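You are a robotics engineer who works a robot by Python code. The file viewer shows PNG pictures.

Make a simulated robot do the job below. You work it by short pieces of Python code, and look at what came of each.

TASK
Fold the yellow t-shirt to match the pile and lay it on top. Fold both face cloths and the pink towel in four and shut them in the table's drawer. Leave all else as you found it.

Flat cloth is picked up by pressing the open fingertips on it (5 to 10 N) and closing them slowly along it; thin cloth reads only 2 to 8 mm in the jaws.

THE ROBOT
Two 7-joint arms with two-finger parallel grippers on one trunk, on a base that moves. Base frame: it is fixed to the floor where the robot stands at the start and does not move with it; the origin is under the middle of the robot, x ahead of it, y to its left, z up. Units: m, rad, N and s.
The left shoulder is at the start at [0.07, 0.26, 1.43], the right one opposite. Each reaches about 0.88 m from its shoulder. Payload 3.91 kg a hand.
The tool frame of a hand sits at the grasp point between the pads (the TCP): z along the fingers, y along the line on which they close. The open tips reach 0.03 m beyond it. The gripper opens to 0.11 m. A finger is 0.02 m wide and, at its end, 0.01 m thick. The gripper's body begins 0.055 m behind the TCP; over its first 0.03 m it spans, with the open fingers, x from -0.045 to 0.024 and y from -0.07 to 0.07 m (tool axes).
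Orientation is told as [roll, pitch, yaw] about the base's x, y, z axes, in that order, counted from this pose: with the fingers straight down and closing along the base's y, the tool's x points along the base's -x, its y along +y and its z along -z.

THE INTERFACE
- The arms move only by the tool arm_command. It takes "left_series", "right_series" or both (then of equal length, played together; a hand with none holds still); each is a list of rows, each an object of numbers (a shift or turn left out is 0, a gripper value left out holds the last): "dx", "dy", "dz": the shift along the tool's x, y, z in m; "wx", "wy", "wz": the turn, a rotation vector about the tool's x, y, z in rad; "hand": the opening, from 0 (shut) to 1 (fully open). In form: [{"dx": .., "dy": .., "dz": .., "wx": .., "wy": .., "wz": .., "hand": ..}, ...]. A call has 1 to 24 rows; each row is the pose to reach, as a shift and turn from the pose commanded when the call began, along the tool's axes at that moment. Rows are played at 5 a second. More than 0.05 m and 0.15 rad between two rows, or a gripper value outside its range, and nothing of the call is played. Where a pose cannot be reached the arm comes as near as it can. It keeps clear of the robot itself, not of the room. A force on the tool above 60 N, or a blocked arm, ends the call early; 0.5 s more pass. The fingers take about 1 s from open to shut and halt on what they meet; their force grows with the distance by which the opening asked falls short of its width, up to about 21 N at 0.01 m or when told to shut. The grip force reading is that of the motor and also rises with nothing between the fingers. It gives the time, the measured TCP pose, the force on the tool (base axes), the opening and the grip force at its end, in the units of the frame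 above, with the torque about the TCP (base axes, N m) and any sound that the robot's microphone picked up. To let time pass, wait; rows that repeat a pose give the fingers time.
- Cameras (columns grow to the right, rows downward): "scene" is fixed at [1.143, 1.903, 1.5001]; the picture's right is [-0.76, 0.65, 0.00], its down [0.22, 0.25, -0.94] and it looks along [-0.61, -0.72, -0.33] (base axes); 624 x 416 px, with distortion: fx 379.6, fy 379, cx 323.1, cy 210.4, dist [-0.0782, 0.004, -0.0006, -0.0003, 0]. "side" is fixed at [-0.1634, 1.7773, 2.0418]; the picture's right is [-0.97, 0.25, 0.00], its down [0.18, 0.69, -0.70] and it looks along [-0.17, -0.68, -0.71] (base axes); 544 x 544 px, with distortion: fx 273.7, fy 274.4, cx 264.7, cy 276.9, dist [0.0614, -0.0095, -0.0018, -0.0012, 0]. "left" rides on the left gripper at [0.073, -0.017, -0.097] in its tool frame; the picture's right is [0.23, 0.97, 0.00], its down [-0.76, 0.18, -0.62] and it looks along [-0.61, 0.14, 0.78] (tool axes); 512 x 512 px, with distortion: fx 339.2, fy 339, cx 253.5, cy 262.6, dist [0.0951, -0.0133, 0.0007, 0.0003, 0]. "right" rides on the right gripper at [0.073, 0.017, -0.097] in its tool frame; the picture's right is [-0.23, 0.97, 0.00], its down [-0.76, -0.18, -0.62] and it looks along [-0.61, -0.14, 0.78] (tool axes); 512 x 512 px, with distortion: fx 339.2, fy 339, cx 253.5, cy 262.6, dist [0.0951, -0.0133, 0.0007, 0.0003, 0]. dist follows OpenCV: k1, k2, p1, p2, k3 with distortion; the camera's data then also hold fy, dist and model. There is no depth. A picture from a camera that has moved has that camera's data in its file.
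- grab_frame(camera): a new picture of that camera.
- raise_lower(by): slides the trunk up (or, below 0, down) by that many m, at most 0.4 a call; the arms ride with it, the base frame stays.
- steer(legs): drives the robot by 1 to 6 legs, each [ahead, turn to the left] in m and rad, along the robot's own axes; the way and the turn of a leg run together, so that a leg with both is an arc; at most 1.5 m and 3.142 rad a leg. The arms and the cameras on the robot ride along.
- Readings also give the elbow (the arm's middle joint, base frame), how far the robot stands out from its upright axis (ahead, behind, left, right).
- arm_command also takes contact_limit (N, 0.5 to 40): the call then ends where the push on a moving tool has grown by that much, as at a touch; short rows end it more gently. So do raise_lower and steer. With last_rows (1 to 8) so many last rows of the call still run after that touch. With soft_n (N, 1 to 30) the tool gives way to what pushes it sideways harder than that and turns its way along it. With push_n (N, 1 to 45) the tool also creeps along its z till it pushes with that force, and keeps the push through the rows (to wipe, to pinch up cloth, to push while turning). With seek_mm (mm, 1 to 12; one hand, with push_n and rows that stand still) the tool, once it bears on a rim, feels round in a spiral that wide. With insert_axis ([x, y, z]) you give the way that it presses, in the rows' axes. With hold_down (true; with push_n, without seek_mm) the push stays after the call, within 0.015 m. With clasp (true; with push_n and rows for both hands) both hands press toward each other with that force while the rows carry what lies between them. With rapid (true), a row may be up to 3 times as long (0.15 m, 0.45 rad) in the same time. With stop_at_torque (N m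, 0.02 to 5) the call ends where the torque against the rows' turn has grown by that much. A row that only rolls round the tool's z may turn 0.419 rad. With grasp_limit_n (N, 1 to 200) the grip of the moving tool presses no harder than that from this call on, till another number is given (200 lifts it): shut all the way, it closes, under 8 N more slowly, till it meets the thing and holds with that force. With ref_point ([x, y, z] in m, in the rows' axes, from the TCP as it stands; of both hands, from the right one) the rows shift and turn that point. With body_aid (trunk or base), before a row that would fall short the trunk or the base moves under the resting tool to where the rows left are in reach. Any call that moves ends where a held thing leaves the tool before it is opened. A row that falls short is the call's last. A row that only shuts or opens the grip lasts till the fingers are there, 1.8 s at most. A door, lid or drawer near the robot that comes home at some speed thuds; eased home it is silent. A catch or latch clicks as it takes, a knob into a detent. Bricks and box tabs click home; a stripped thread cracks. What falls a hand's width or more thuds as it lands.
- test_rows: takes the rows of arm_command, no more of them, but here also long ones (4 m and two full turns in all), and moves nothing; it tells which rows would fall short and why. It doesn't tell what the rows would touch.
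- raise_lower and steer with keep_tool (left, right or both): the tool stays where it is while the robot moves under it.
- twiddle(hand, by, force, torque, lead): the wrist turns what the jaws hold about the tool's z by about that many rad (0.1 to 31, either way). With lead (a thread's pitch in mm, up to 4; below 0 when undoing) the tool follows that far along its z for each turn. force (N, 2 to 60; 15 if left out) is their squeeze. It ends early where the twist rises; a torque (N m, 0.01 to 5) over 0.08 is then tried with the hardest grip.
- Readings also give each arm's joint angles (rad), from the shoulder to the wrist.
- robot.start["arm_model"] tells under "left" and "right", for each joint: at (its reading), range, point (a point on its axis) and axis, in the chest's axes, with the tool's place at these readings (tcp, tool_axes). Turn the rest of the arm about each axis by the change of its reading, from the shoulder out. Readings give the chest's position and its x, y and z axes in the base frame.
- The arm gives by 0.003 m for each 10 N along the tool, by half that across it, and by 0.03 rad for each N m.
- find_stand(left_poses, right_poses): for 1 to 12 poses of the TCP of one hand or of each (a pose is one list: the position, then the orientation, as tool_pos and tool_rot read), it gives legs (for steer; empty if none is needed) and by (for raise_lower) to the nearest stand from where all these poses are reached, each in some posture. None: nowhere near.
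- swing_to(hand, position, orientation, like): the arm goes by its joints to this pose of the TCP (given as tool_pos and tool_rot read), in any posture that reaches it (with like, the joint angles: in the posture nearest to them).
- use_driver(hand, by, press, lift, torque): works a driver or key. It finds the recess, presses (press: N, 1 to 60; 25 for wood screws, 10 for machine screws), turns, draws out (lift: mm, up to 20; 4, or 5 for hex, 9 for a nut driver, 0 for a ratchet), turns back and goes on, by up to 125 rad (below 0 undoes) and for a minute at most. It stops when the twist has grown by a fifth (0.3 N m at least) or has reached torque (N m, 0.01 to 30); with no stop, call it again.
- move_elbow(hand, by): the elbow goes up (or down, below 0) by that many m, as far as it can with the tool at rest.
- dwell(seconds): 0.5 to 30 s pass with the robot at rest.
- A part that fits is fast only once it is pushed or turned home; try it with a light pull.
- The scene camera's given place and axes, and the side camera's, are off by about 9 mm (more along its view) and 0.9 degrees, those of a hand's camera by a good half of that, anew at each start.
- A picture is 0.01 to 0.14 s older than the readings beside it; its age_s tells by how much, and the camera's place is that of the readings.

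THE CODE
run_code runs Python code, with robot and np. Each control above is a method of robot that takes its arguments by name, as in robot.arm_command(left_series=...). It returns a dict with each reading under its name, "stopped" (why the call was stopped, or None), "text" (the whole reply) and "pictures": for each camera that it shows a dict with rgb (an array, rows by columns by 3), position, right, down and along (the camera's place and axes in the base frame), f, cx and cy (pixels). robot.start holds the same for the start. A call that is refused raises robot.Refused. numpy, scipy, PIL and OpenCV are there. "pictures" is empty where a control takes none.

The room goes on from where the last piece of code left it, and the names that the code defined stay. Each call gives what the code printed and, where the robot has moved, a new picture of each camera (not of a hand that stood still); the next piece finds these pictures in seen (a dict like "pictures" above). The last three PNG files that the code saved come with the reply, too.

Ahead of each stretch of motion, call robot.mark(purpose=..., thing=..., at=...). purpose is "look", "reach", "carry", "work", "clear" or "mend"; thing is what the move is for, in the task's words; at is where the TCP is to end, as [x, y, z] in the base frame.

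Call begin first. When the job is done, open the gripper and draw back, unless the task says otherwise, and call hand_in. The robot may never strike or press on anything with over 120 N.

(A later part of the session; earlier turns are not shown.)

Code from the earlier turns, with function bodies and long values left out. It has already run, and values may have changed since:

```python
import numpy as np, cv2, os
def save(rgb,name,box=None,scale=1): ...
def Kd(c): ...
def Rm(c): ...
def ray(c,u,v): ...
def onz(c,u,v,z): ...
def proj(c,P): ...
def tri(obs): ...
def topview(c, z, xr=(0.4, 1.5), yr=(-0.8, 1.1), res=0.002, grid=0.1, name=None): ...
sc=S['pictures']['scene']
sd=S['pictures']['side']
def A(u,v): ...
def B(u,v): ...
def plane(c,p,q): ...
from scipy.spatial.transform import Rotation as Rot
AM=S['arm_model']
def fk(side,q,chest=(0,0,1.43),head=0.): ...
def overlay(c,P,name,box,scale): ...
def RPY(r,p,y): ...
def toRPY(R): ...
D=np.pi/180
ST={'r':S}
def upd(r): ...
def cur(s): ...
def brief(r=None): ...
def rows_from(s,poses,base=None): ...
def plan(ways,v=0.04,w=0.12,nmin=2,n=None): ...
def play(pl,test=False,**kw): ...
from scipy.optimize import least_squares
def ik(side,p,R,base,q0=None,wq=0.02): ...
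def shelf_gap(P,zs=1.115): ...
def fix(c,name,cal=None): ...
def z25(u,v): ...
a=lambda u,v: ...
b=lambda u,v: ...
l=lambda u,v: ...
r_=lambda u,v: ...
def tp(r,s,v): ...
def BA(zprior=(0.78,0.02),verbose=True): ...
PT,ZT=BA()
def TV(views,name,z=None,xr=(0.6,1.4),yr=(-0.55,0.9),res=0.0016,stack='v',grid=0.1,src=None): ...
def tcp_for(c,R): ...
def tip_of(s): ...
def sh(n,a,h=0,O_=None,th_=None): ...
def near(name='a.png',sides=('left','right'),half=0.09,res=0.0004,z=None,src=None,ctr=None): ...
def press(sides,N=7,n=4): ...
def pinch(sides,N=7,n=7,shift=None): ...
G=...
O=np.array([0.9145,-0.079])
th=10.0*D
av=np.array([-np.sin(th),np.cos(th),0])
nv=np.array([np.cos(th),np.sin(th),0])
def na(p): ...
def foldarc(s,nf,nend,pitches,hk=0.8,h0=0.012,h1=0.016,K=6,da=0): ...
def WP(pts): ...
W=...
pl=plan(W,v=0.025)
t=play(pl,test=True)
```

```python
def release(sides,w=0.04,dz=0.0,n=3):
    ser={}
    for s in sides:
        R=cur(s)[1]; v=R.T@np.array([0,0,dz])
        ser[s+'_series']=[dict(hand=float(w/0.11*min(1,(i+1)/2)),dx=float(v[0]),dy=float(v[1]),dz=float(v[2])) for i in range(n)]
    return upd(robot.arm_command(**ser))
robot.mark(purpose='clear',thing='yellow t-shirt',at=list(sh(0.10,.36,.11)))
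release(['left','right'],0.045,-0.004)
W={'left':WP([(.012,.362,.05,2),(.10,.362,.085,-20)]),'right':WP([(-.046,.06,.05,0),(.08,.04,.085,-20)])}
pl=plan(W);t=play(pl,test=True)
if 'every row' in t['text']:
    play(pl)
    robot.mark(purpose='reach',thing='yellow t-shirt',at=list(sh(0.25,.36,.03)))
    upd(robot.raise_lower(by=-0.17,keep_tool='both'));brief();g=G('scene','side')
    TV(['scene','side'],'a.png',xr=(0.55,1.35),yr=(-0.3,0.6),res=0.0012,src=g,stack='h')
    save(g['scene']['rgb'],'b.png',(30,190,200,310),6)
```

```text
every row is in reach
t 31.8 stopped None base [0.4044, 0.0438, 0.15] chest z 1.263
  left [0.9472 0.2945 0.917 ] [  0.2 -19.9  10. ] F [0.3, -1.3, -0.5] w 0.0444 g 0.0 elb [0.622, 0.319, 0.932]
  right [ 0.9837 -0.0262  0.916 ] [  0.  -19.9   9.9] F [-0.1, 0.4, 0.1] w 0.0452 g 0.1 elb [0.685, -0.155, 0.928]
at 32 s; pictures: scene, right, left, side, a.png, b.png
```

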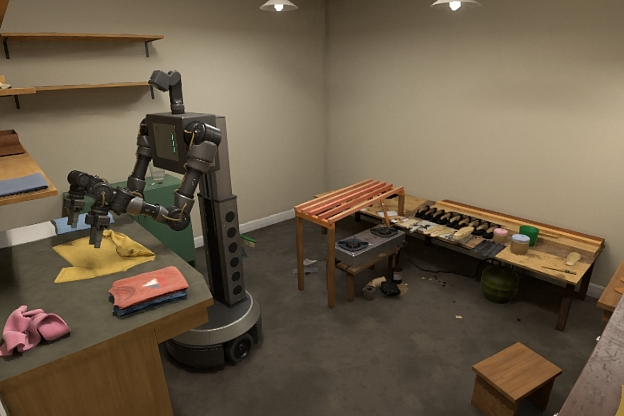

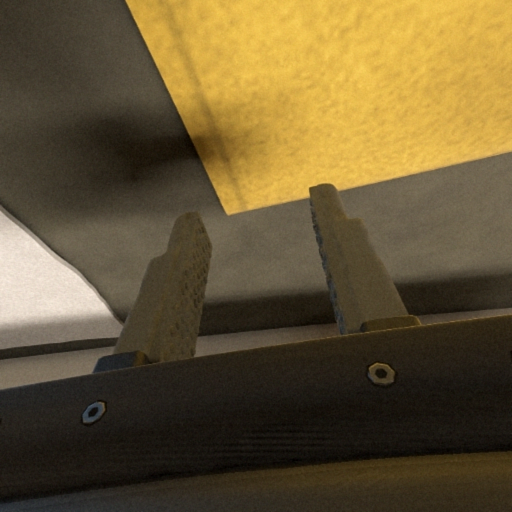

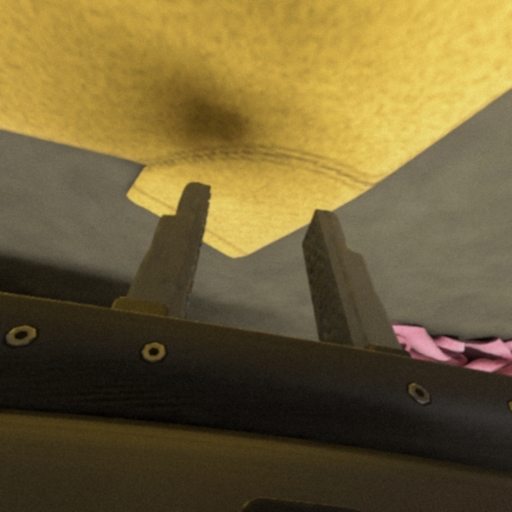

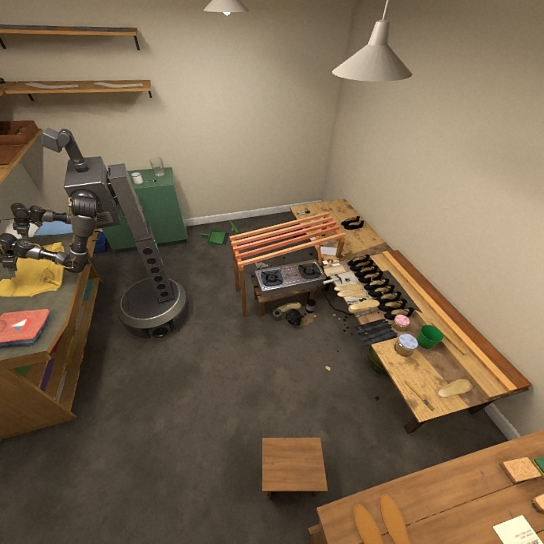

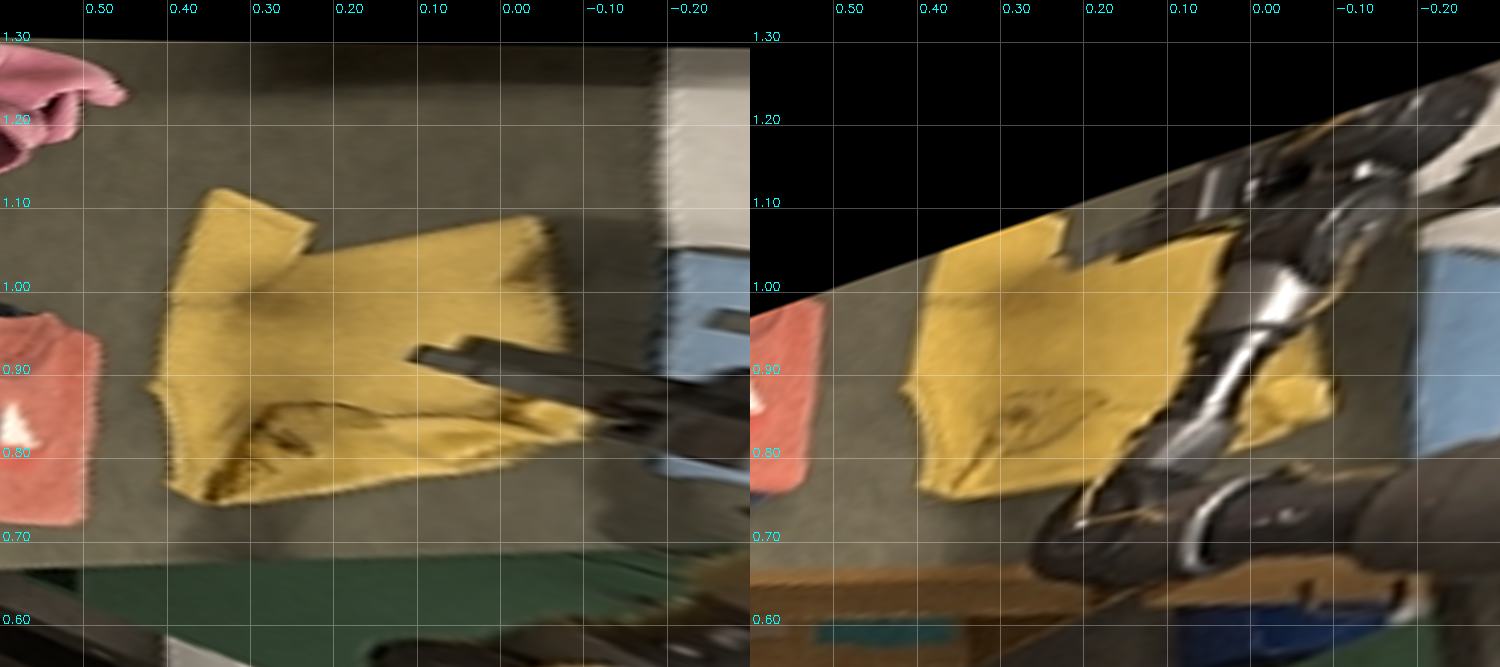

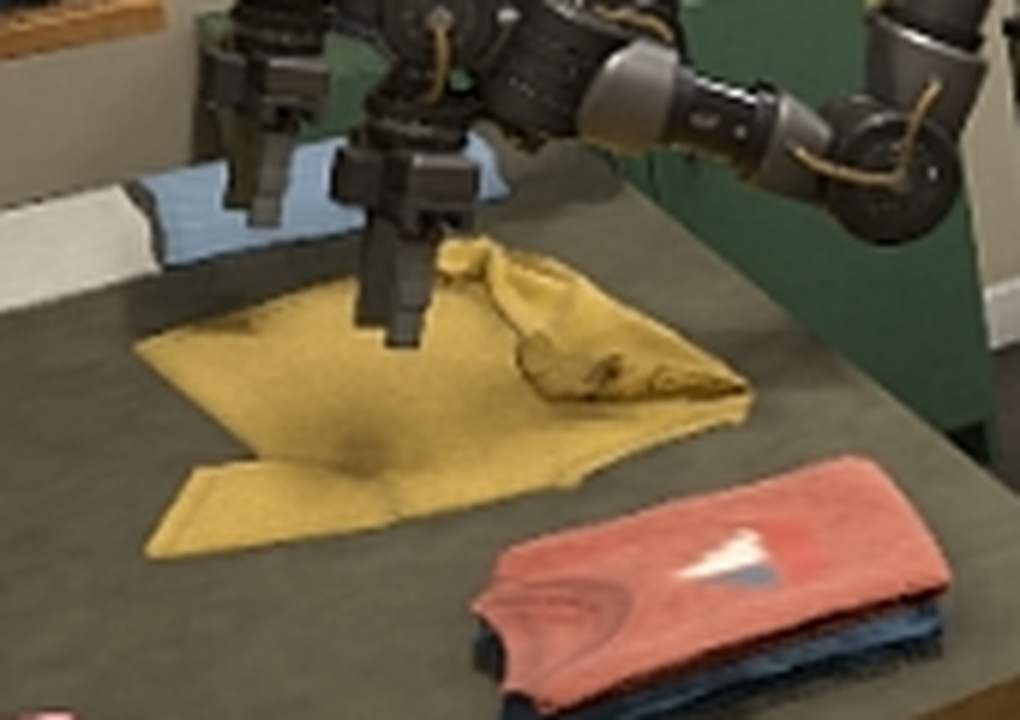

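```python
def BASE():
    r=ST['r'];b=r['robot x, y, heading'];c=r['chest position'];return (c[0],c[1],b[2],c[2])
def gaps(pl,step=2):
    for s,P in pl.items():
        q=None;g=[];q6=[];em=0;ez=9
        for p,R,h in P[::step]+[P[-1]]:
            q,e,ea,J=ik(s,p,R,BASE(),q);g.append(shelf_gap(J,1.145));q6.append(q[5]);em=max(em,e);ez=min(ez,J[3][2])
        print(' ',s,'shelf gap %.3f  q6 min %.2f  err %.3f elbow z min %.2f'%(min(g),min(q6),em,ez))
cl,cr=fix(seen['left'],'left'),fix(seen['right'],'right')
print('hemF',na(onz(cr,227,215,ZT+.003)),'edge',na(onz(cr,400,175,ZT+.003)),'tip',na(onz(cl,236,259,ZT+.003)),'low',na(onz(cl,126,196,ZT+.003)),'sh',na(onz(cl,378,183,ZT+.003)))
W={'left':WP([(.21,.364,.04,-13),(.262,.364,.015,-10)]),'right':WP([(.15,.03,.04,-8),(.178,.026,.015,-3)])}
W['left'][-1]=W['left'][-1][:2]+(0.04,);W['right'][-1]=W['right'][-1][:2]+(0.04,)
pl=plan(W,v=0.03);gaps(pl);t=play(pl,test=True)
if 'every row' in t['text']:
    play(pl);brief();g=G('left','right');near(src=g,half=0.07,res=0.0003)
```

```text
hemF (np.float64(0.1781057488522092), np.float64(0.00347365327895653)) edge (np.float64(0.1752305274664761), np.float64(0.1336408272040219)) tip (np.float64(0.27998745647258594), np.float64(0.37237856969573474)) low (np.float64(0.21733415026056882), np.float64(0.2729868535592348)) sh (np.float64(0.1490336650737048), np.float64(0.45097863509731473))
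  left shelf gap 0.049  q6 min -1.87  err 0.000 elbow z min 0.94
  right shelf gap 0.043  q6 min -1.90  err 0.000 elbow z min 0.93
every row is in reach
t 34.6 stopped None base [0.4045, 0.0438, 0.15] chest z 1.263
  left [1.1122 0.325  0.8457] [  0. -10.  10.] F [0.3, -0.6, -0.3] w 0.0414 g 0.0 elb [0.773, 0.319, 1.086]
  right [ 1.0864 -0.0222  0.846 ] [ 0.  -3.2  9.9] F [-0.2, 0.0, 0.3] w 0.0392 g 0.1 elb [0.781, -0.12, 1.007]
at 35 s; pictures: scene, right, left, side, a.png
```

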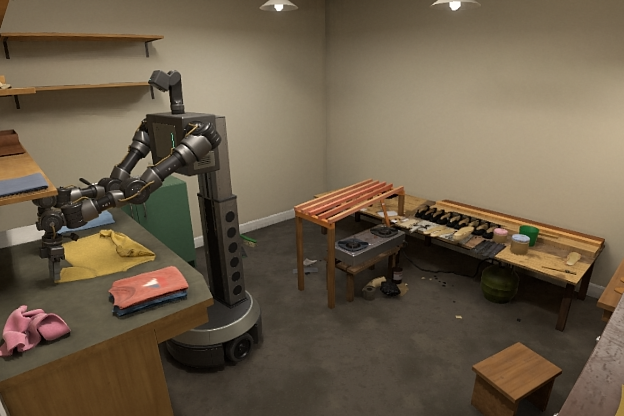

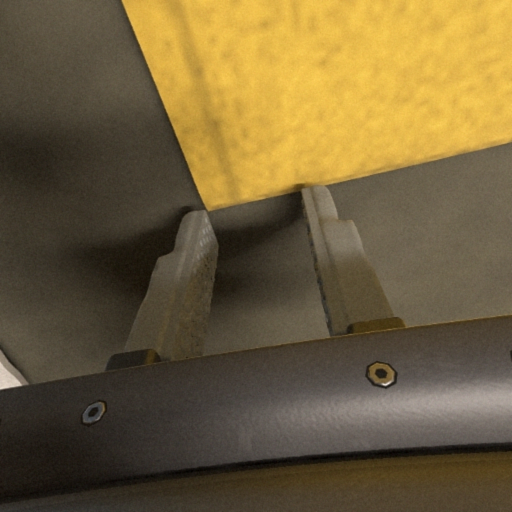

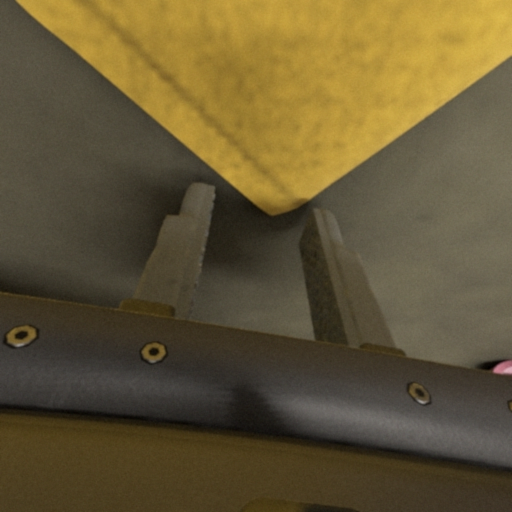

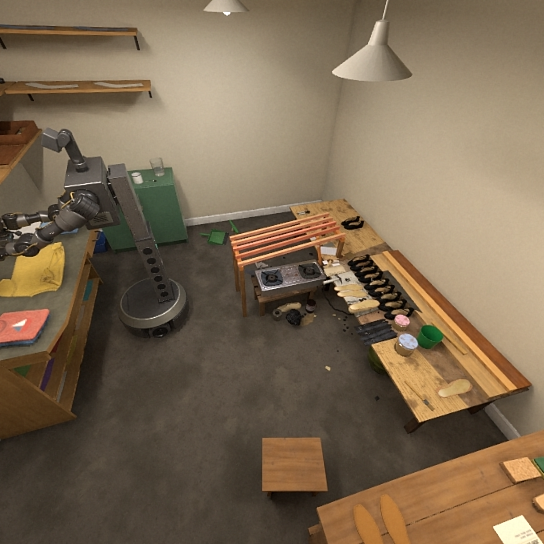

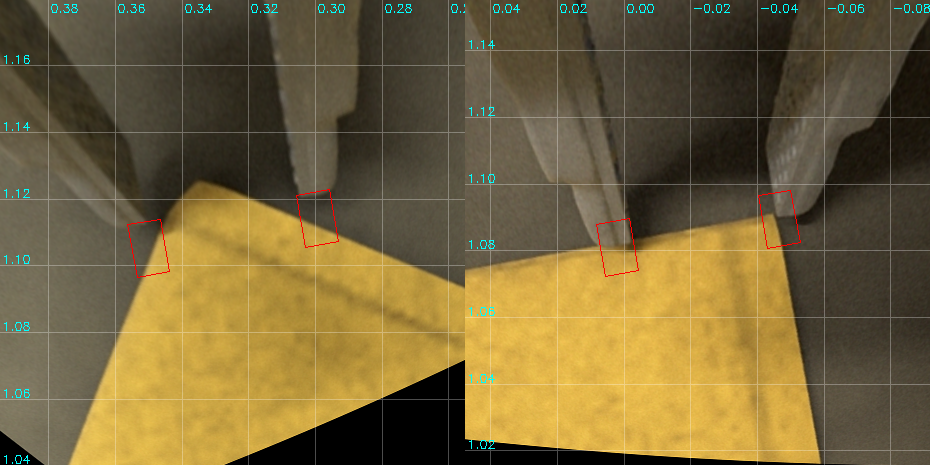

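```python
pl=plan({'left':WP([(.257,.364,.005,-10)]),'right':WP([(.174,.029,.005,-3)])},n=2)
play(pl); press(['left','right'],n=4)
pinch(['left','right'],n=6,shift={'right':0.008*av,'left':-0.006*av});brief()
```

```text
press: None [('left', array([1.1058, 0.3245, 0.8027]), [-0.6, 0.6, 6.5]), ('right', array([ 1.0811, -0.0207,  0.8028]), [-0.2, -0.2, 6.2])]
pinch: None [('left', array([1.1074, 0.3185, 0.8027]), [0.1, 0.3, 7.8], 0.0038, 16.9), ('right', array([ 1.0795, -0.0135,  0.8028]), [0.6, -2.1, 6.7], 0.004, 14.9)]
t 38.3 stopped None base [0.4045, 0.0438, 0.15] chest z 1.2603
  left [1.1099 0.3189 0.8336] [  0.  -10.3   9.9] F [0.1, 0.3, 7.8] w 0.0038 g 16.9 elb [0.774, 0.316, 1.085]
  right [ 1.0809 -0.0131  0.8329] [-0.2 -3.5 10.1] F [0.6, -2.1, 6.7] w 0.004 g 14.9 elb [0.778, -0.116, 1.002]
at 38 s; pictures: scene, right, left, side
```

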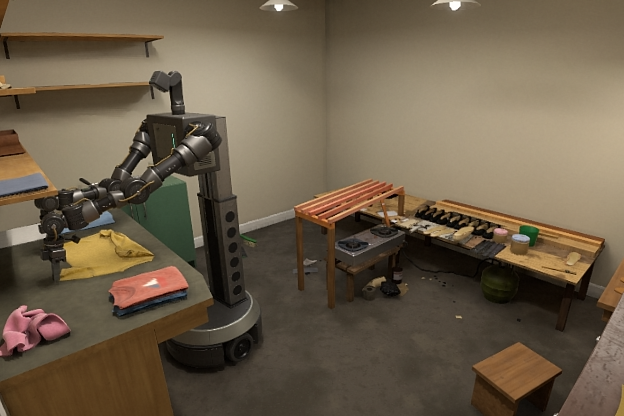

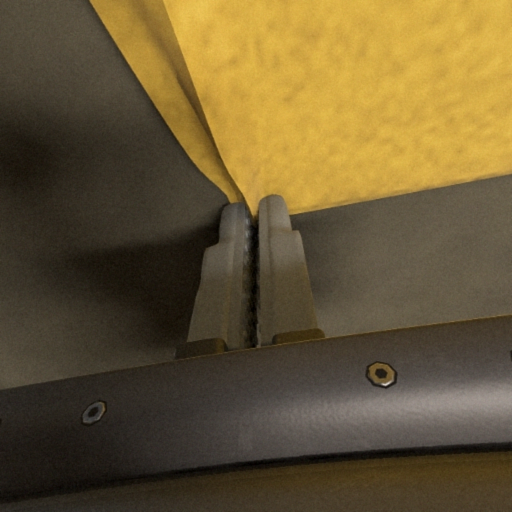

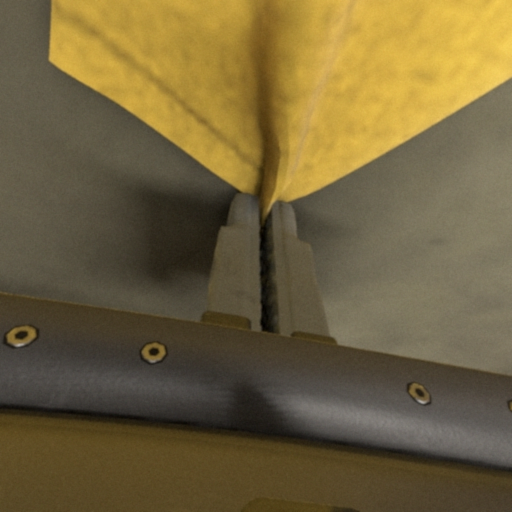

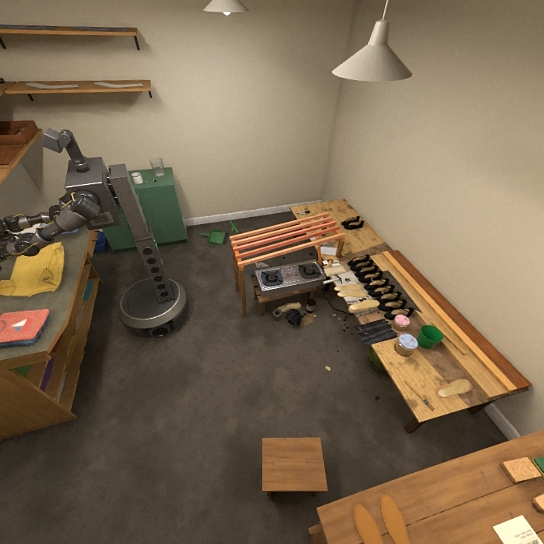

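```python
W={'left':WP([(.228,.359,.028,-17),(.165,.361,.085,-28),(.10,.363,.112,-35),(.04,.365,.075,-42),(-.018,.366,.02,-48)]),
   'right':WP([(.160,.036,.016,-10),(.132,.036,.042,-21),(.104,.035,.058,-31),(.076,.034,.04,-41),(.048,.033,.014,-48)])}
pl=plan(W,v=0.022);print(len(pl['left']));gaps(pl);t=play(pl,test=True)
```

```text
20
  left shelf gap 0.061  q6 min -1.73  err 0.000 elbow z min 0.91
  right shelf gap 0.066  q6 min -1.70  err 0.000 elbow z min 0.91
every row is in reach
at 38 s; pictures: scene, side
```

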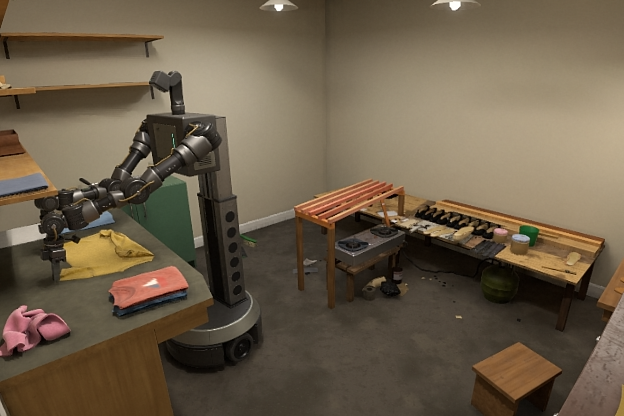

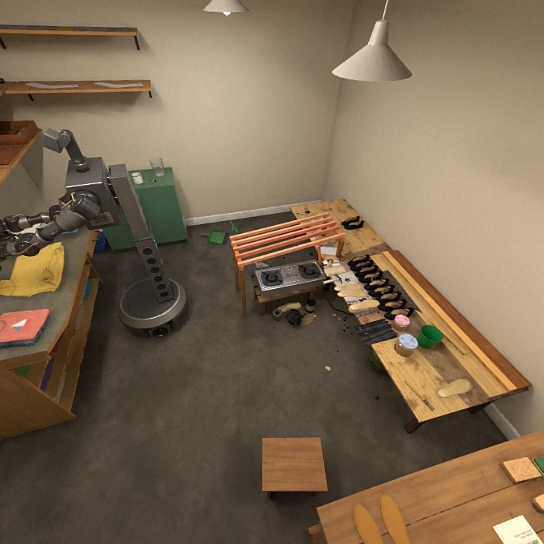

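```python
W={'left':WP([(.228,.359,.028,-17),(.165,.361,.085,-28),(.10,.363,.112,-35),(.04,.365,.075,-41),(-.018,.366,.02,-45)]),
   'right':WP([(.160,.036,.016,-10),(.132,.036,.042,-21),(.104,.035,.058,-31),(.076,.034,.04,-39),(.048,.033,.014,-44)])}
pl=plan(W,v=0.022)
robot.mark(purpose='work',thing='yellow t-shirt',at=list(pl['left'][-1][0]))
play(pl);brief();g=G('scene','side')
TV(['scene','side'],'a.png',xr=(0.55,1.35),yr=(-0.3,0.6),res=0.0012,src=g,stack='h')
save(g['scene']['rgb'],'b.png',(30,190,200,310),6)
```

```text
t 42.9 stopped None base [0.4044, 0.0438, 0.15] chest z 1.2603
  left [0.8173 0.2755 0.8447] [ -0.1 -44.8  10.1] F [1.5, -3.1, -0.1] w 0.0038 g 16.7 elb [0.633, 0.547, 1.036]
  right [ 0.9414 -0.0403  0.8398] [  0.3 -43.5   9.8] F [-0.1, 1.3, 1.4] w 0.0039 g 14.1 elb [0.679, -0.339, 0.946]
at 43 s; pictures: scene, right, left, side, a.png, b.png
```

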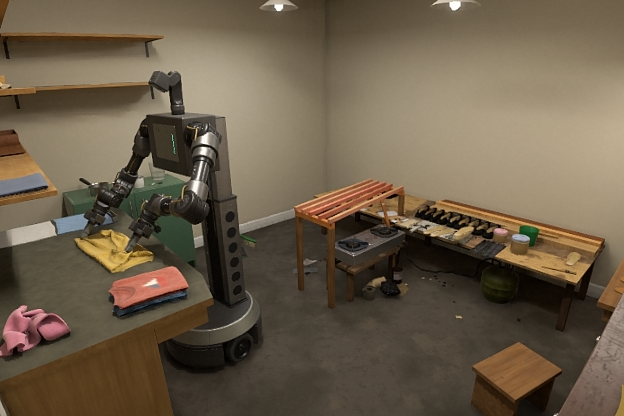

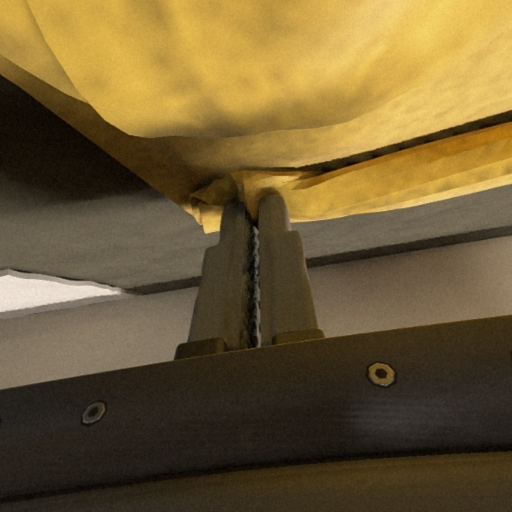

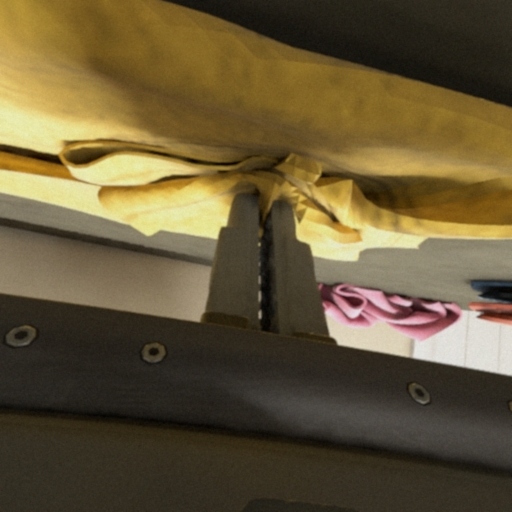

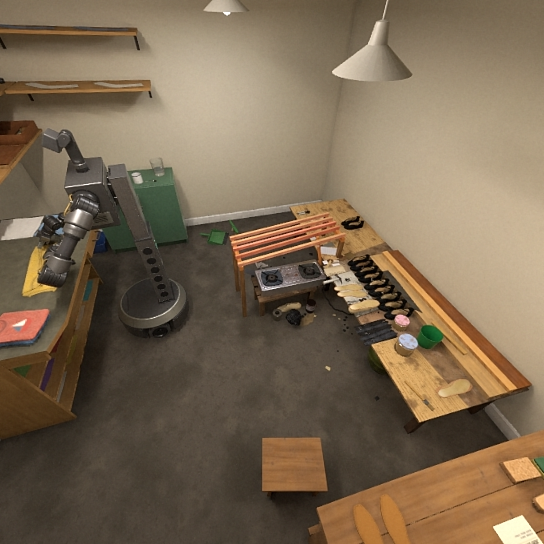

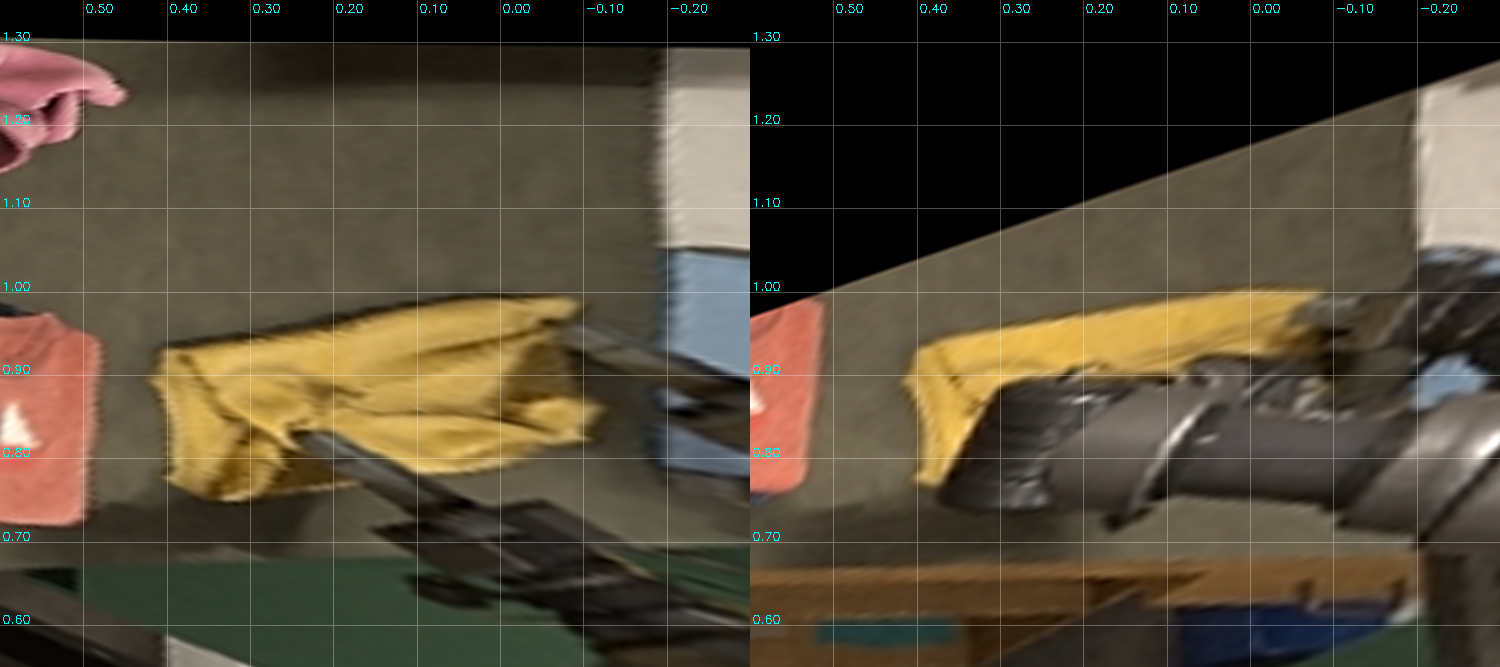

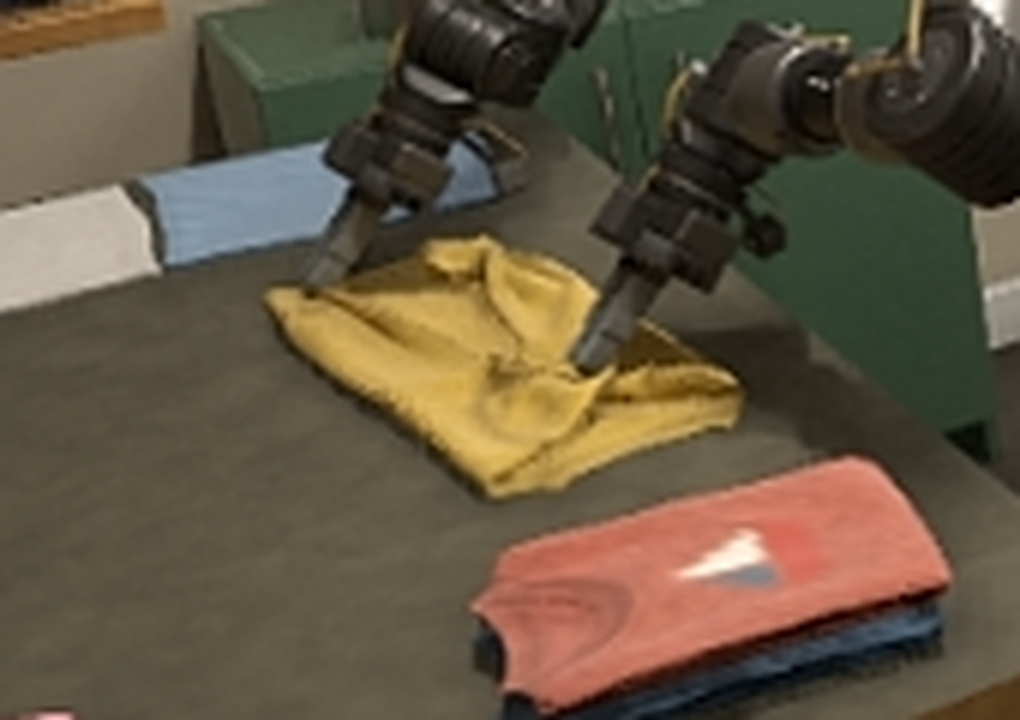

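```python
s0,d0=fix(sc,'scene'),fix(sd,'side')
def SA(u,v): return (s0,140+u/6-.5,70+v/6-.5)
def SB(u,v): return (d0,80+u/8-.5,130+v/8-.5)
print('chest top front left',tri([SA(650,36),SB(432,103)]),'top back left',tri([SA(822,32),SB(712,90)]))
for uv in[(650,355),(475,325),(462,47),(835,335)]:
    o,r=ray(*SA(*uv)); print(uv,[(o+r*(y-o[1])/r[1]).round(3) for y in(0.17,-0.17)])
def seg_d(p,q,a,b,n=8):
    P=p+(q-p)*np.linspace(0,1,n)[:,None]; d=b-a; t=np.clip(((P-a)@d)/max(d@d,1e-9),0,1)
    return np.linalg.norm(P-(a+t[:,None]*d),axis=1).min()
def caps(s,P,R):
    t=P[-1]; cy=-0.017 if s=='left' else 0.017
    return [(P[1],P[3],0.055),(P[3],P[5],0.048),(P[5],t-R[:,2]*0.10,0.042),
            (t+R@[-.01,-.04,-.072],t+R@[-.01,.04,-.072],0.036),(t+R@[.073,cy,-.097],t+R@[.03,cy,-.13],0.02),(t-R[:,2]*.05,t+R[:,2]*.02,0.013)]
def body_gap(P,base):
    H=Rot.from_euler('z',base[2]).as_matrix(); Q=(P-[base[0],base[1],base[3]])@H; g=9
    for a,b,rad,t0 in[(1,3,0.05,0.4),(3,5,0.048,0)]:
        pts=Q[a]+(Q[b]-Q[a])*np.linspace(t0,1,8)[:,None]
        for lo,hi in(([-.06,-.17,-.22],[.14,.17,.07]),([-.2,-.09,-1.2],[-.03,.09,0])):
            g=min(g,np.linalg.norm(np.maximum(0,np.maximum(lo-pts,pts-hi)),axis=1).min()-rad)
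    return g
def evalpath(keys,base,q=None,verbose=False):
    q=dict(q or {'left':[0.3,0.3,-0.6,1.6,0,-1.4,0.6],'right':[0.3,0.3,-0.6,1.6,0,-1.4,0.6]});worst=dict(err=0,arms=9,body=9,shelf=9,q6=0,q4=9)
    for k in keys:
        C={}
        for s,(p,R) in k.items():
            q[s],e,ea,P=ik(s,p,R,base,q[s]);C[s]=caps(s,P,R)
            worst['err']=max(worst['err'],e+0.1*ea);worst['body']=min(worst['body'],body_gap(P,base));worst['shelf']=min(worst['shelf'],shelf_gap(P,1.145));worst['q6']=min(worst['q6'],q[s][5]);worst['q4']=min(worst['q4'],q[s][3])
            if verbose: print('  ',s,np.round(p,3),round(e,3),q[s].round(2),P[3].round(2))
        if len(C)==2:
            d=min(seg_d(a[0],a[1],b[0],b[1])-a[2]-b[2] for a in C['left'] for b in C['right']);worst['arms']=min(worst['arms'],d)
            if verbose: print('   arms',round(d,3))
    return {k:round(float(v),3) for k,v in worst.items()}
def K2(a_,h,pl_=-5,pr_=-30,nl=.085,nr=-.075):
    Rl,Rr_=RPY(0,pl_*D,th),RPY(0,pr_*D,th)
    return {'left':(tcp_for(sh(nl,a_,h),Rl),Rl),'right':(tcp_for(sh(nr,a_,h),Rr_),Rr_)}
keys=[K2(.03,0),K2(.24,.15,-15,-40),K2(.46,.03)]
import time;t0=time.time()
for bx,by,hd in[(0.45,0.25,-15),(0.45,0.3,-25),(0.47,0.35,-35),(0.47,0.4,-45),(0.5,0.3,-25),(0.5,0.35,-35),(0.5,0.2,-10)]:
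    for z in(1.3,1.4):
        print(bx,by,hd,z,evalpath(keys,(bx,by,hd*D,z)))
print(time.time()-t0)
```

```text
chest top front left (array([0.12785851, 0.1721196 , 1.51345527]), [0.0029, 0.0029]) top back left (array([-0.04165123,  0.175901  ,  1.51366393]), [0.0045, 0.0045])
(650, 355) [array([0.148, 0.17 , 1.256]), array([-0.047, -0.17 ,  1.207])]
(475, 325) [array([0.306, 0.17 , 1.295]), array([ 0.143, -0.17 ,  1.255])]
(462, 47) [array([0.297, 0.17 , 1.51 ]), array([ 0.132, -0.17 ,  1.512])]
(835, 335) [array([-0.043,  0.17 ,  1.256]), array([-0.276, -0.17 ,  1.207])]
0.45 0.25 -15 1.3 {'err': 0.043, 'arms': -0.014, 'body': -0.016, 'shelf': 0.097, 'q6': -1.987, 'q4': 0.563}
0.45 0.25 -15 1.4 {'err': 0.07, 'arms': 0.01, 'body': -0.011, 'shelf': 0.096, 'q6': -1.9, 'q4': 0.436}
0.45 0.3 -25 1.3 {'err': 0.05, 'arms': 0.006, 'body': -0.047, 'shelf': 0.098, 'q6': -1.987, 'q4': 0.393}
0.45 0.3 -25 1.4 {'err': 0.059, 'arms': 0.04, 'body': -0.004, 'shelf': 0.096, 'q6': -1.927, 'q4': 0.282}
0.47 0.35 -35 1.3 {'err': 0.235, 'arms': 0.062, 'body': -0.01, 'shelf': 0.019, 'q6': -1.288, 'q4': 0.055}
0.47 0.35 -35 1.4 {'err': 0.047, 'arms': 0.058, 'body': 0.006, 'shelf': 0.096, 'q6': -1.977, 'q4': 0.183}
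0.47 0.4 -45 1.3 {'err': 0.246, 'arms': 0.062, 'body': -0.006, 'shelf': 0.021, 'q6': -1.382, 'q4': 0.055}
0.47 0.4 -45 1.4 {'err': 0.194, 'arms': 0.06, 'body': 0.015, 'shelf': 0.041, 'q6': -1.208, 'q4': 0.055}
0.5 0.3 -25 1.3 {'err': 0.064, 'arms': 0.03, 'body': -0.015, 'shelf': 0.1, 'q6': -1.987, 'q4': 0.537}
0.5 0.3 -25 1.4 {'err': 0.043, 'arms': 0.051, 'body': -0.007, 'shelf': 0.096, 'q6': -1.987, 'q4': 0.383}
0.5 0.35 -35 1.3 {'err': 0.07, 'arms': 0.052, 'body': -0.009, 'shelf': 0.099, 'q6': -1.987, 'q4': 0.488}
0.5 0.35 -35 1.4 {'err': 0.036, 'arms': 0.061, 'body': 0.001, 'shelf': 0.096, 'q6': -1.987, 'q4': 0.206}
0.5 0.2 -10 1.3 {'err': 0.055, 'arms': -0.031, 'body': -0.04, 'shelf': 0.103, 'q6': -1.987, 'q4': 0.725}
0.5 0.2 -10 1.4 {'err': 0.04, 'arms': -0.019, 'body': -0.05, 'shelf': 0.096, 'q6': -1.959, 'q4': 0.566}
3.524675130844116
at 43 s; pictures: none, as the robot has not moved
```

```python
_AM={s:(np.array(AM[s]['point']),np.array([np.array(a)/np.linalg.norm(a) for a in AM[s]['axis']]),np.array(AM[s]['at']),np.array(AM[s]['tcp']),np.array(AM[s]['tool_axes']).T) for s in AM}
_KK={s:[np.array([[0,-a[2],a[1]],[a[2],0,-a[0]],[-a[1],a[0],0]]) for a in _AM[s][1]] for s in AM}
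_K2={s:[k@k for k in _KK[s]] for s in AM}; I3=np.eye(3)
import math
def fk(side,q,chest=(0,0,1.43),head=0.):
    PTS,AX,AT,TC,TA=_AM[side];c,s_=math.cos(head),math.sin(head)
    R=np.array([[c,-s_,0],[s_,c,0],[0,0,1.]]);t=np.array(chest,float);pts=np.empty((8,3))
    for i in range(7):
        p=PTS[i];w=R@p+t;pts[i]=w;d=q[i]-AT[i]
        R=R@(I3+math.sin(d)*_KK[side][i]+(1-math.cos(d))*_K2[side][i]);t=w-R@p
    pts[7]=R@TC+t
    return pts,R@TA
LIN=np.linspace(0,1,6)[:,None]
def spheres(s,P,R):
    C=caps(s,P,R);return np.vstack([a+(b-a)*LIN for a,b,r in C]),np.repeat([r for a,b,r in C],6)
def body_d(P,base):
    c,s_=math.cos(base[2]),math.sin(base[2]);Q=(P-[base[0],base[1],base[3]])@np.array([[c,-s_,0],[s_,c,0],[0,0,1.]])
    pts=np.vstack([Q[1]+(Q[3]-Q[1])*(0.4+0.6*LIN),Q[3]+(Q[5]-Q[3])*LIN])
    return np.minimum(*[np.linalg.norm(np.maximum(0,np.maximum(np.array(lo)-pts,pts-hi)),axis=1) for lo,hi in(([-.04,-.173,-.175],[.135,.173,.085]),([-.2,-.09,-1.2],[-.04,.09,0]))])-0.05
def body_gap(P,base): return body_d(P,base).min()
RNG=np.array(AM['left']['range']);LO=RNG[:,0]+0.12;HI=RNG[:,1]-0.12;LO[5]=-1.75;LO[3]=0.35
def opt2(tips,base,q0,level,maxtilt=35):
    def f(x,rep=False):
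        res=[];SP=[];info={}
        for i,s in enumerate(('left','right')):
            q=x[7*i:7*i+7];P,R=fk(s,q,(base[0],base[1],base[3]),base[2])
            e=P[-1]+0.03*R[:,2]-tips[s];tilt=math.acos(min(1,-R[2,2]))
            bd=body_d(P,base)
            res+=[e*60,[R[2,1]*(15 if level else 0.5),max(0,tilt-maxtilt*D)*10,tilt*0.2],np.maximum(0,0.03-bd)*15,0.08*(q-q0[7*i:7*i+7]),0.15*q[4:5]]
            SP.append(spheres(s,P,R));info[s]=(round(float(np.linalg.norm(e)),3),(toRPY(R)/D).round(0),round(float(bd.min()),3),q.round(2))
        dd=np.linalg.norm(SP[0][0][:,None]-SP[1][0][None],axis=2)-SP[0][1][:,None]-SP[1][1][None]
        res.append(np.maximum(0,0.045-dd.min(1))*10);info['arms']=round(float(dd.min()),3)
        return info if rep else np.concatenate(res)
    r=least_squares(f,np.clip(q0,np.r_[LO,LO]+1e-3,np.r_[HI,HI]-1e-3),bounds=(np.r_[LO,LO],np.r_[HI,HI]),max_nfev=40)
    return r.x,f(r.x,True)
q00=np.array([0.5,0.2,-0.6,1.3,0,-1.3,0.5,0.5,0.2,-0.6,1.3,0,-1.3,0.5])
t0=time.time()
for bx,by,hd in[(0.404,0.044,8.6),(0.47,0.25,-20),(0.48,0.33,-35),(0.5,0.42,-50)]:
    for z in(1.28,1.38):
        q=q00;out=[]
        for a_,h,lv in[(.03,0,1),(.24,.15,0),(.46,.03,0)]:
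            q,inf=opt2({'left':sh(.085,a_,h),'right':sh(-.075,a_,h)},(bx,by,hd*D,z),q,lv)
            out.append((inf['left'][0],inf['right'][0],min(inf['left'][2],inf['right'][2]),inf['arms']))
        print(bx,by,hd,z,out)
print(time.time()-t0)
```

```text
0.404 0.044 8.6 1.28 [(0.0, 0.0, 0.028, 0.045), (0.0, 0.004, 0.028, 0.073), (0.0, 0.0, 0.025, 0.042)]
0.404 0.044 8.6 1.38 [(0.001, 0.0, 0.014, 0.044), (0.0, 0.0, 0.029, 0.075), (0.0, 0.001, 0.008, 0.045)]
0.47 0.25 -20 1.28 [(0.0, 0.0, 0.028, 0.044), (0.0, 0.019, 0.032, 0.109), (0.0, 0.001, 0.012, 0.094)]
0.47 0.25 -20 1.38 [(0.0, 0.0, 0.029, 0.044), (0.0, 0.0, 0.03, 0.101), (0.0, 0.0, 0.021, 0.082)]
0.48 0.33 -35 1.28 [(0.0, 0.0, 0.029, 0.044), (0.004, 0.005, 0.045, 0.083), (0.009, 0.001, 0.021, 0.06)]
0.48 0.33 -35 1.38 [(0.0, 0.0, 0.029, 0.044), (0.0, 0.0, 0.03, 0.082), (0.0, 0.0, 0.029, 0.088)]
0.5 0.42 -50 1.28 [(0.0, 0.0, 0.028, 0.044), (0.005, 0.004, 0.027, 0.071), (0.024, 0.0, 0.029, 0.077)]
0.5 0.42 -50 1.38 [(0.0, 0.0, 0.029, 0.045), (0.1, 0.0, 0.029, 0.128), (0.106, 0.0, 0.029, 0.175)]
5.940046072006226
at 43 s; pictures: none, as the robot has not moved
```

```python
for base in[(0.404,0.044,8.6*D,1.30),(0.48,0.33,-35*D,1.38)]:
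    q=q00;print(base)
    for a_,h,lv in[(.03,0,1),(.14,.1,0),(.24,.15,0),(.35,.11,0),(.46,.03,0),(.26,.01,1)]:
        q,inf=opt2({'left':sh(.085,a_,h),'right':sh(-.075,a_,h)},base,q,lv,40)
        print(a_,inf['arms']);print('   L',*inf['left']);print('   R',*inf['right'])
print(ST['r']['left_joint angles'],ST['r']['right_joint angles'])
```

```text
(0.404, 0.044, 0.15009831567151233, 1.3)
0.03 0.044
   L 0.0 [  0. -40. -41.] 0.029 [ 0.8  -0.07 -1.27  1.09 -0.49 -0.67  1.02]
   R 0.0 [ -0. -18.  11.] 0.059 [-0.05  0.18 -0.45  2.07  0.03 -1.66  0.42]
0.14 0.066
   L 0.0 [  1. -40. -48.] 0.085 [ 1.09  0.28 -1.44  1.59 -0.77 -0.56  1.47]
   R 0.0 [  1. -29.  32.] 0.046 [ 0.06  0.11 -0.66  2.27 -0.02 -1.75  0.3 ]
0.24 0.08
   L 0.0 [  1. -29. -59.] 0.102 [ 1.68  0.35 -2.1   1.72 -0.58 -0.07  1.73]
   R 0.0 [  0. -36.  44.] 0.03 [ 0.23  0.02 -0.9   2.23  0.04 -1.75  0.28]
0.35 0.088
   L 0.0 [  0. -15. -58.] 0.101 [ 1.8   0.33 -2.45  1.67 -0.49  0.1   1.74]
   R 0.0 [ -1. -40.  43.] 0.024 [ 0.56 -0.02 -1.42  1.9   0.15 -1.56  0.78]
0.46 0.044
   L 0.0 [ -2. -14. -50.] 0.122 [ 1.61  0.53 -2.45  1.53 -0.47  0.1   1.58]
   R 0.0 [ -1. -40.  87.] 0.027 [ 1.11 -0.21 -1.91  1.36 -0.48 -0.46  1.48]
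0.26 0.044
   L 0.0 [ -0. -20. -82.] 0.08 [ 1.53  0.12 -2.45  1.3  -0.36  0.26  1.34]
   R 0.0 [ -0. -26.  84.] 0.06 [ 1.49 -0.05 -2.39  1.78 -0.34 -0.4   1.87]
(0.48, 0.33, -0.6108652381980153, 1.38)
0.03 0.044
   L 0.0 [ -0. -27. -59.] 0.029 [ 0.65 -0.04 -0.82  0.87 -0.4  -0.87  0.78]
   R 0.0 [ -0. -20. -19.] 0.034 [ 0.15  0.01 -0.35  1.53 -0.11 -1.31  0.19]
0.14 0.044
   L 0.0 [  2. -23. -47.] 0.031 [ 0.31  0.   -0.5   1.65 -0.18 -1.54  0.48]
   R 0.0 [ -1. -20.  -6.] 0.03 [ 0.1  -0.   -0.6   1.92  0.01 -1.67  0.1 ]
0.24 0.052
   L 0.0 [ -1. -24. -40.] 0.044 [ 0.12  0.07 -0.4   2.07 -0.04 -1.75  0.35]
   R 0.0 [ -0. -24.   5.] 0.03 [ 0.1   0.01 -0.87  2.1   0.03 -1.75  0.17]
0.35 0.052
   L 0.0 [ -0. -18. -32.] 0.054 [-0.11  0.13 -0.24  2.2   0.01 -1.75  0.31]
   R 0.0 [ -1. -25.  16.] 0.03 [ 0.16  0.03 -1.22  1.98  0.04 -1.6   0.32]
0.46 0.071
   L 0.0 [  1.  -4. -10.] 0.043 [-0.25  0.04  0.05  2.06  0.05 -1.75  0.35]
   R 0.0 [ -0. -35.  36.] 0.029 [ 0.18  0.03 -1.46  1.7  -0.05 -1.1   0.34]
0.26 0.052
   L 0.0 [   0.    5. -120.] 0.031 [ 0.21 -0.01 -0.31  1.52 -0.14 -1.75 -1.04]
   R 0.0 [ -0. -15. -10.] 0.032 [ 0.16  0.04 -1.05  1.67  0.03 -1.5   0.6 ]
[0.794, 0.651, -1.566, 2.173, -0.475, -1.538, 2.061] [0.384, 0.501, -1.037, 1.97, 0.339, -1.328, 0.757]
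at 43 s; pictures: none, as the robot has not moved
```

```python
def rob(ah,lf,z,pitch=0,yaw=0,roll=0,base=None):
    b=base or BASE();c,s_=np.cos(b[2]),np.sin(b[2])
    return np.array([b[0]+c*ah-s_*lf,b[1]+s_*ah+c*lf,z]),RPY(roll*D,pitch*D,b[2]+yaw*D)
robot.mark(purpose='clear',thing='yellow t-shirt',at=list(rob(0.43,0.16,1.03)[0]))
release(['left','right'],0.04,-0.003)
pL,RL=cur('left');pR,RR=cur('right')
W={'left':[(pL+[-.015,0,.035],RL,None),(*rob(0.43,0.16,0.91,-30,-5),0.06)],'right':[(pR+[-.012,0,.04],RR,None),(*rob(0.42,-0.16,0.91,-30,5),0.06)]}
pl=plan(W);gaps(pl);t=play(pl,test=True)
if 'every row' in t['text']:
    play(pl);upd(robot.raise_lower(by=0.125));brief();g=G()
    TV(['scene','side','left','right'],'a.png',z=ZT+.008,xr=(0.65,1.1),yr=(-0.2,0.55),res=0.001,src=g,grid=0.05)
    save(g['scene']['rgb'],'b.png',(30,190,200,310),6)
```

```text
left shelf gap 0.292  q6 min -1.84  err 0.000 elbow z min 0.95
  right shelf gap 0.236  q6 min -1.84  err 0.000 elbow z min 0.93
every row is in reach
t 47.7 stopped None base [0.4045, 0.0438, 0.15] chest z 1.3856
  left [0.8085 0.2665 1.0339] [ -0.1 -29.9   3.7] F [0.7, -1.8, -1.1] w 0.0597 g 0.0 elb [0.548, 0.475, 1.062]
  right [ 0.8464 -0.0523  1.0338] [ -0.2 -30.1  13.7] F [-0.2, 0.6, 0.4] w 0.0595 g 0.2 elb [0.64, -0.317, 1.046]
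at 48 s; pictures: scene, right, left, side, a.png, b.png
```

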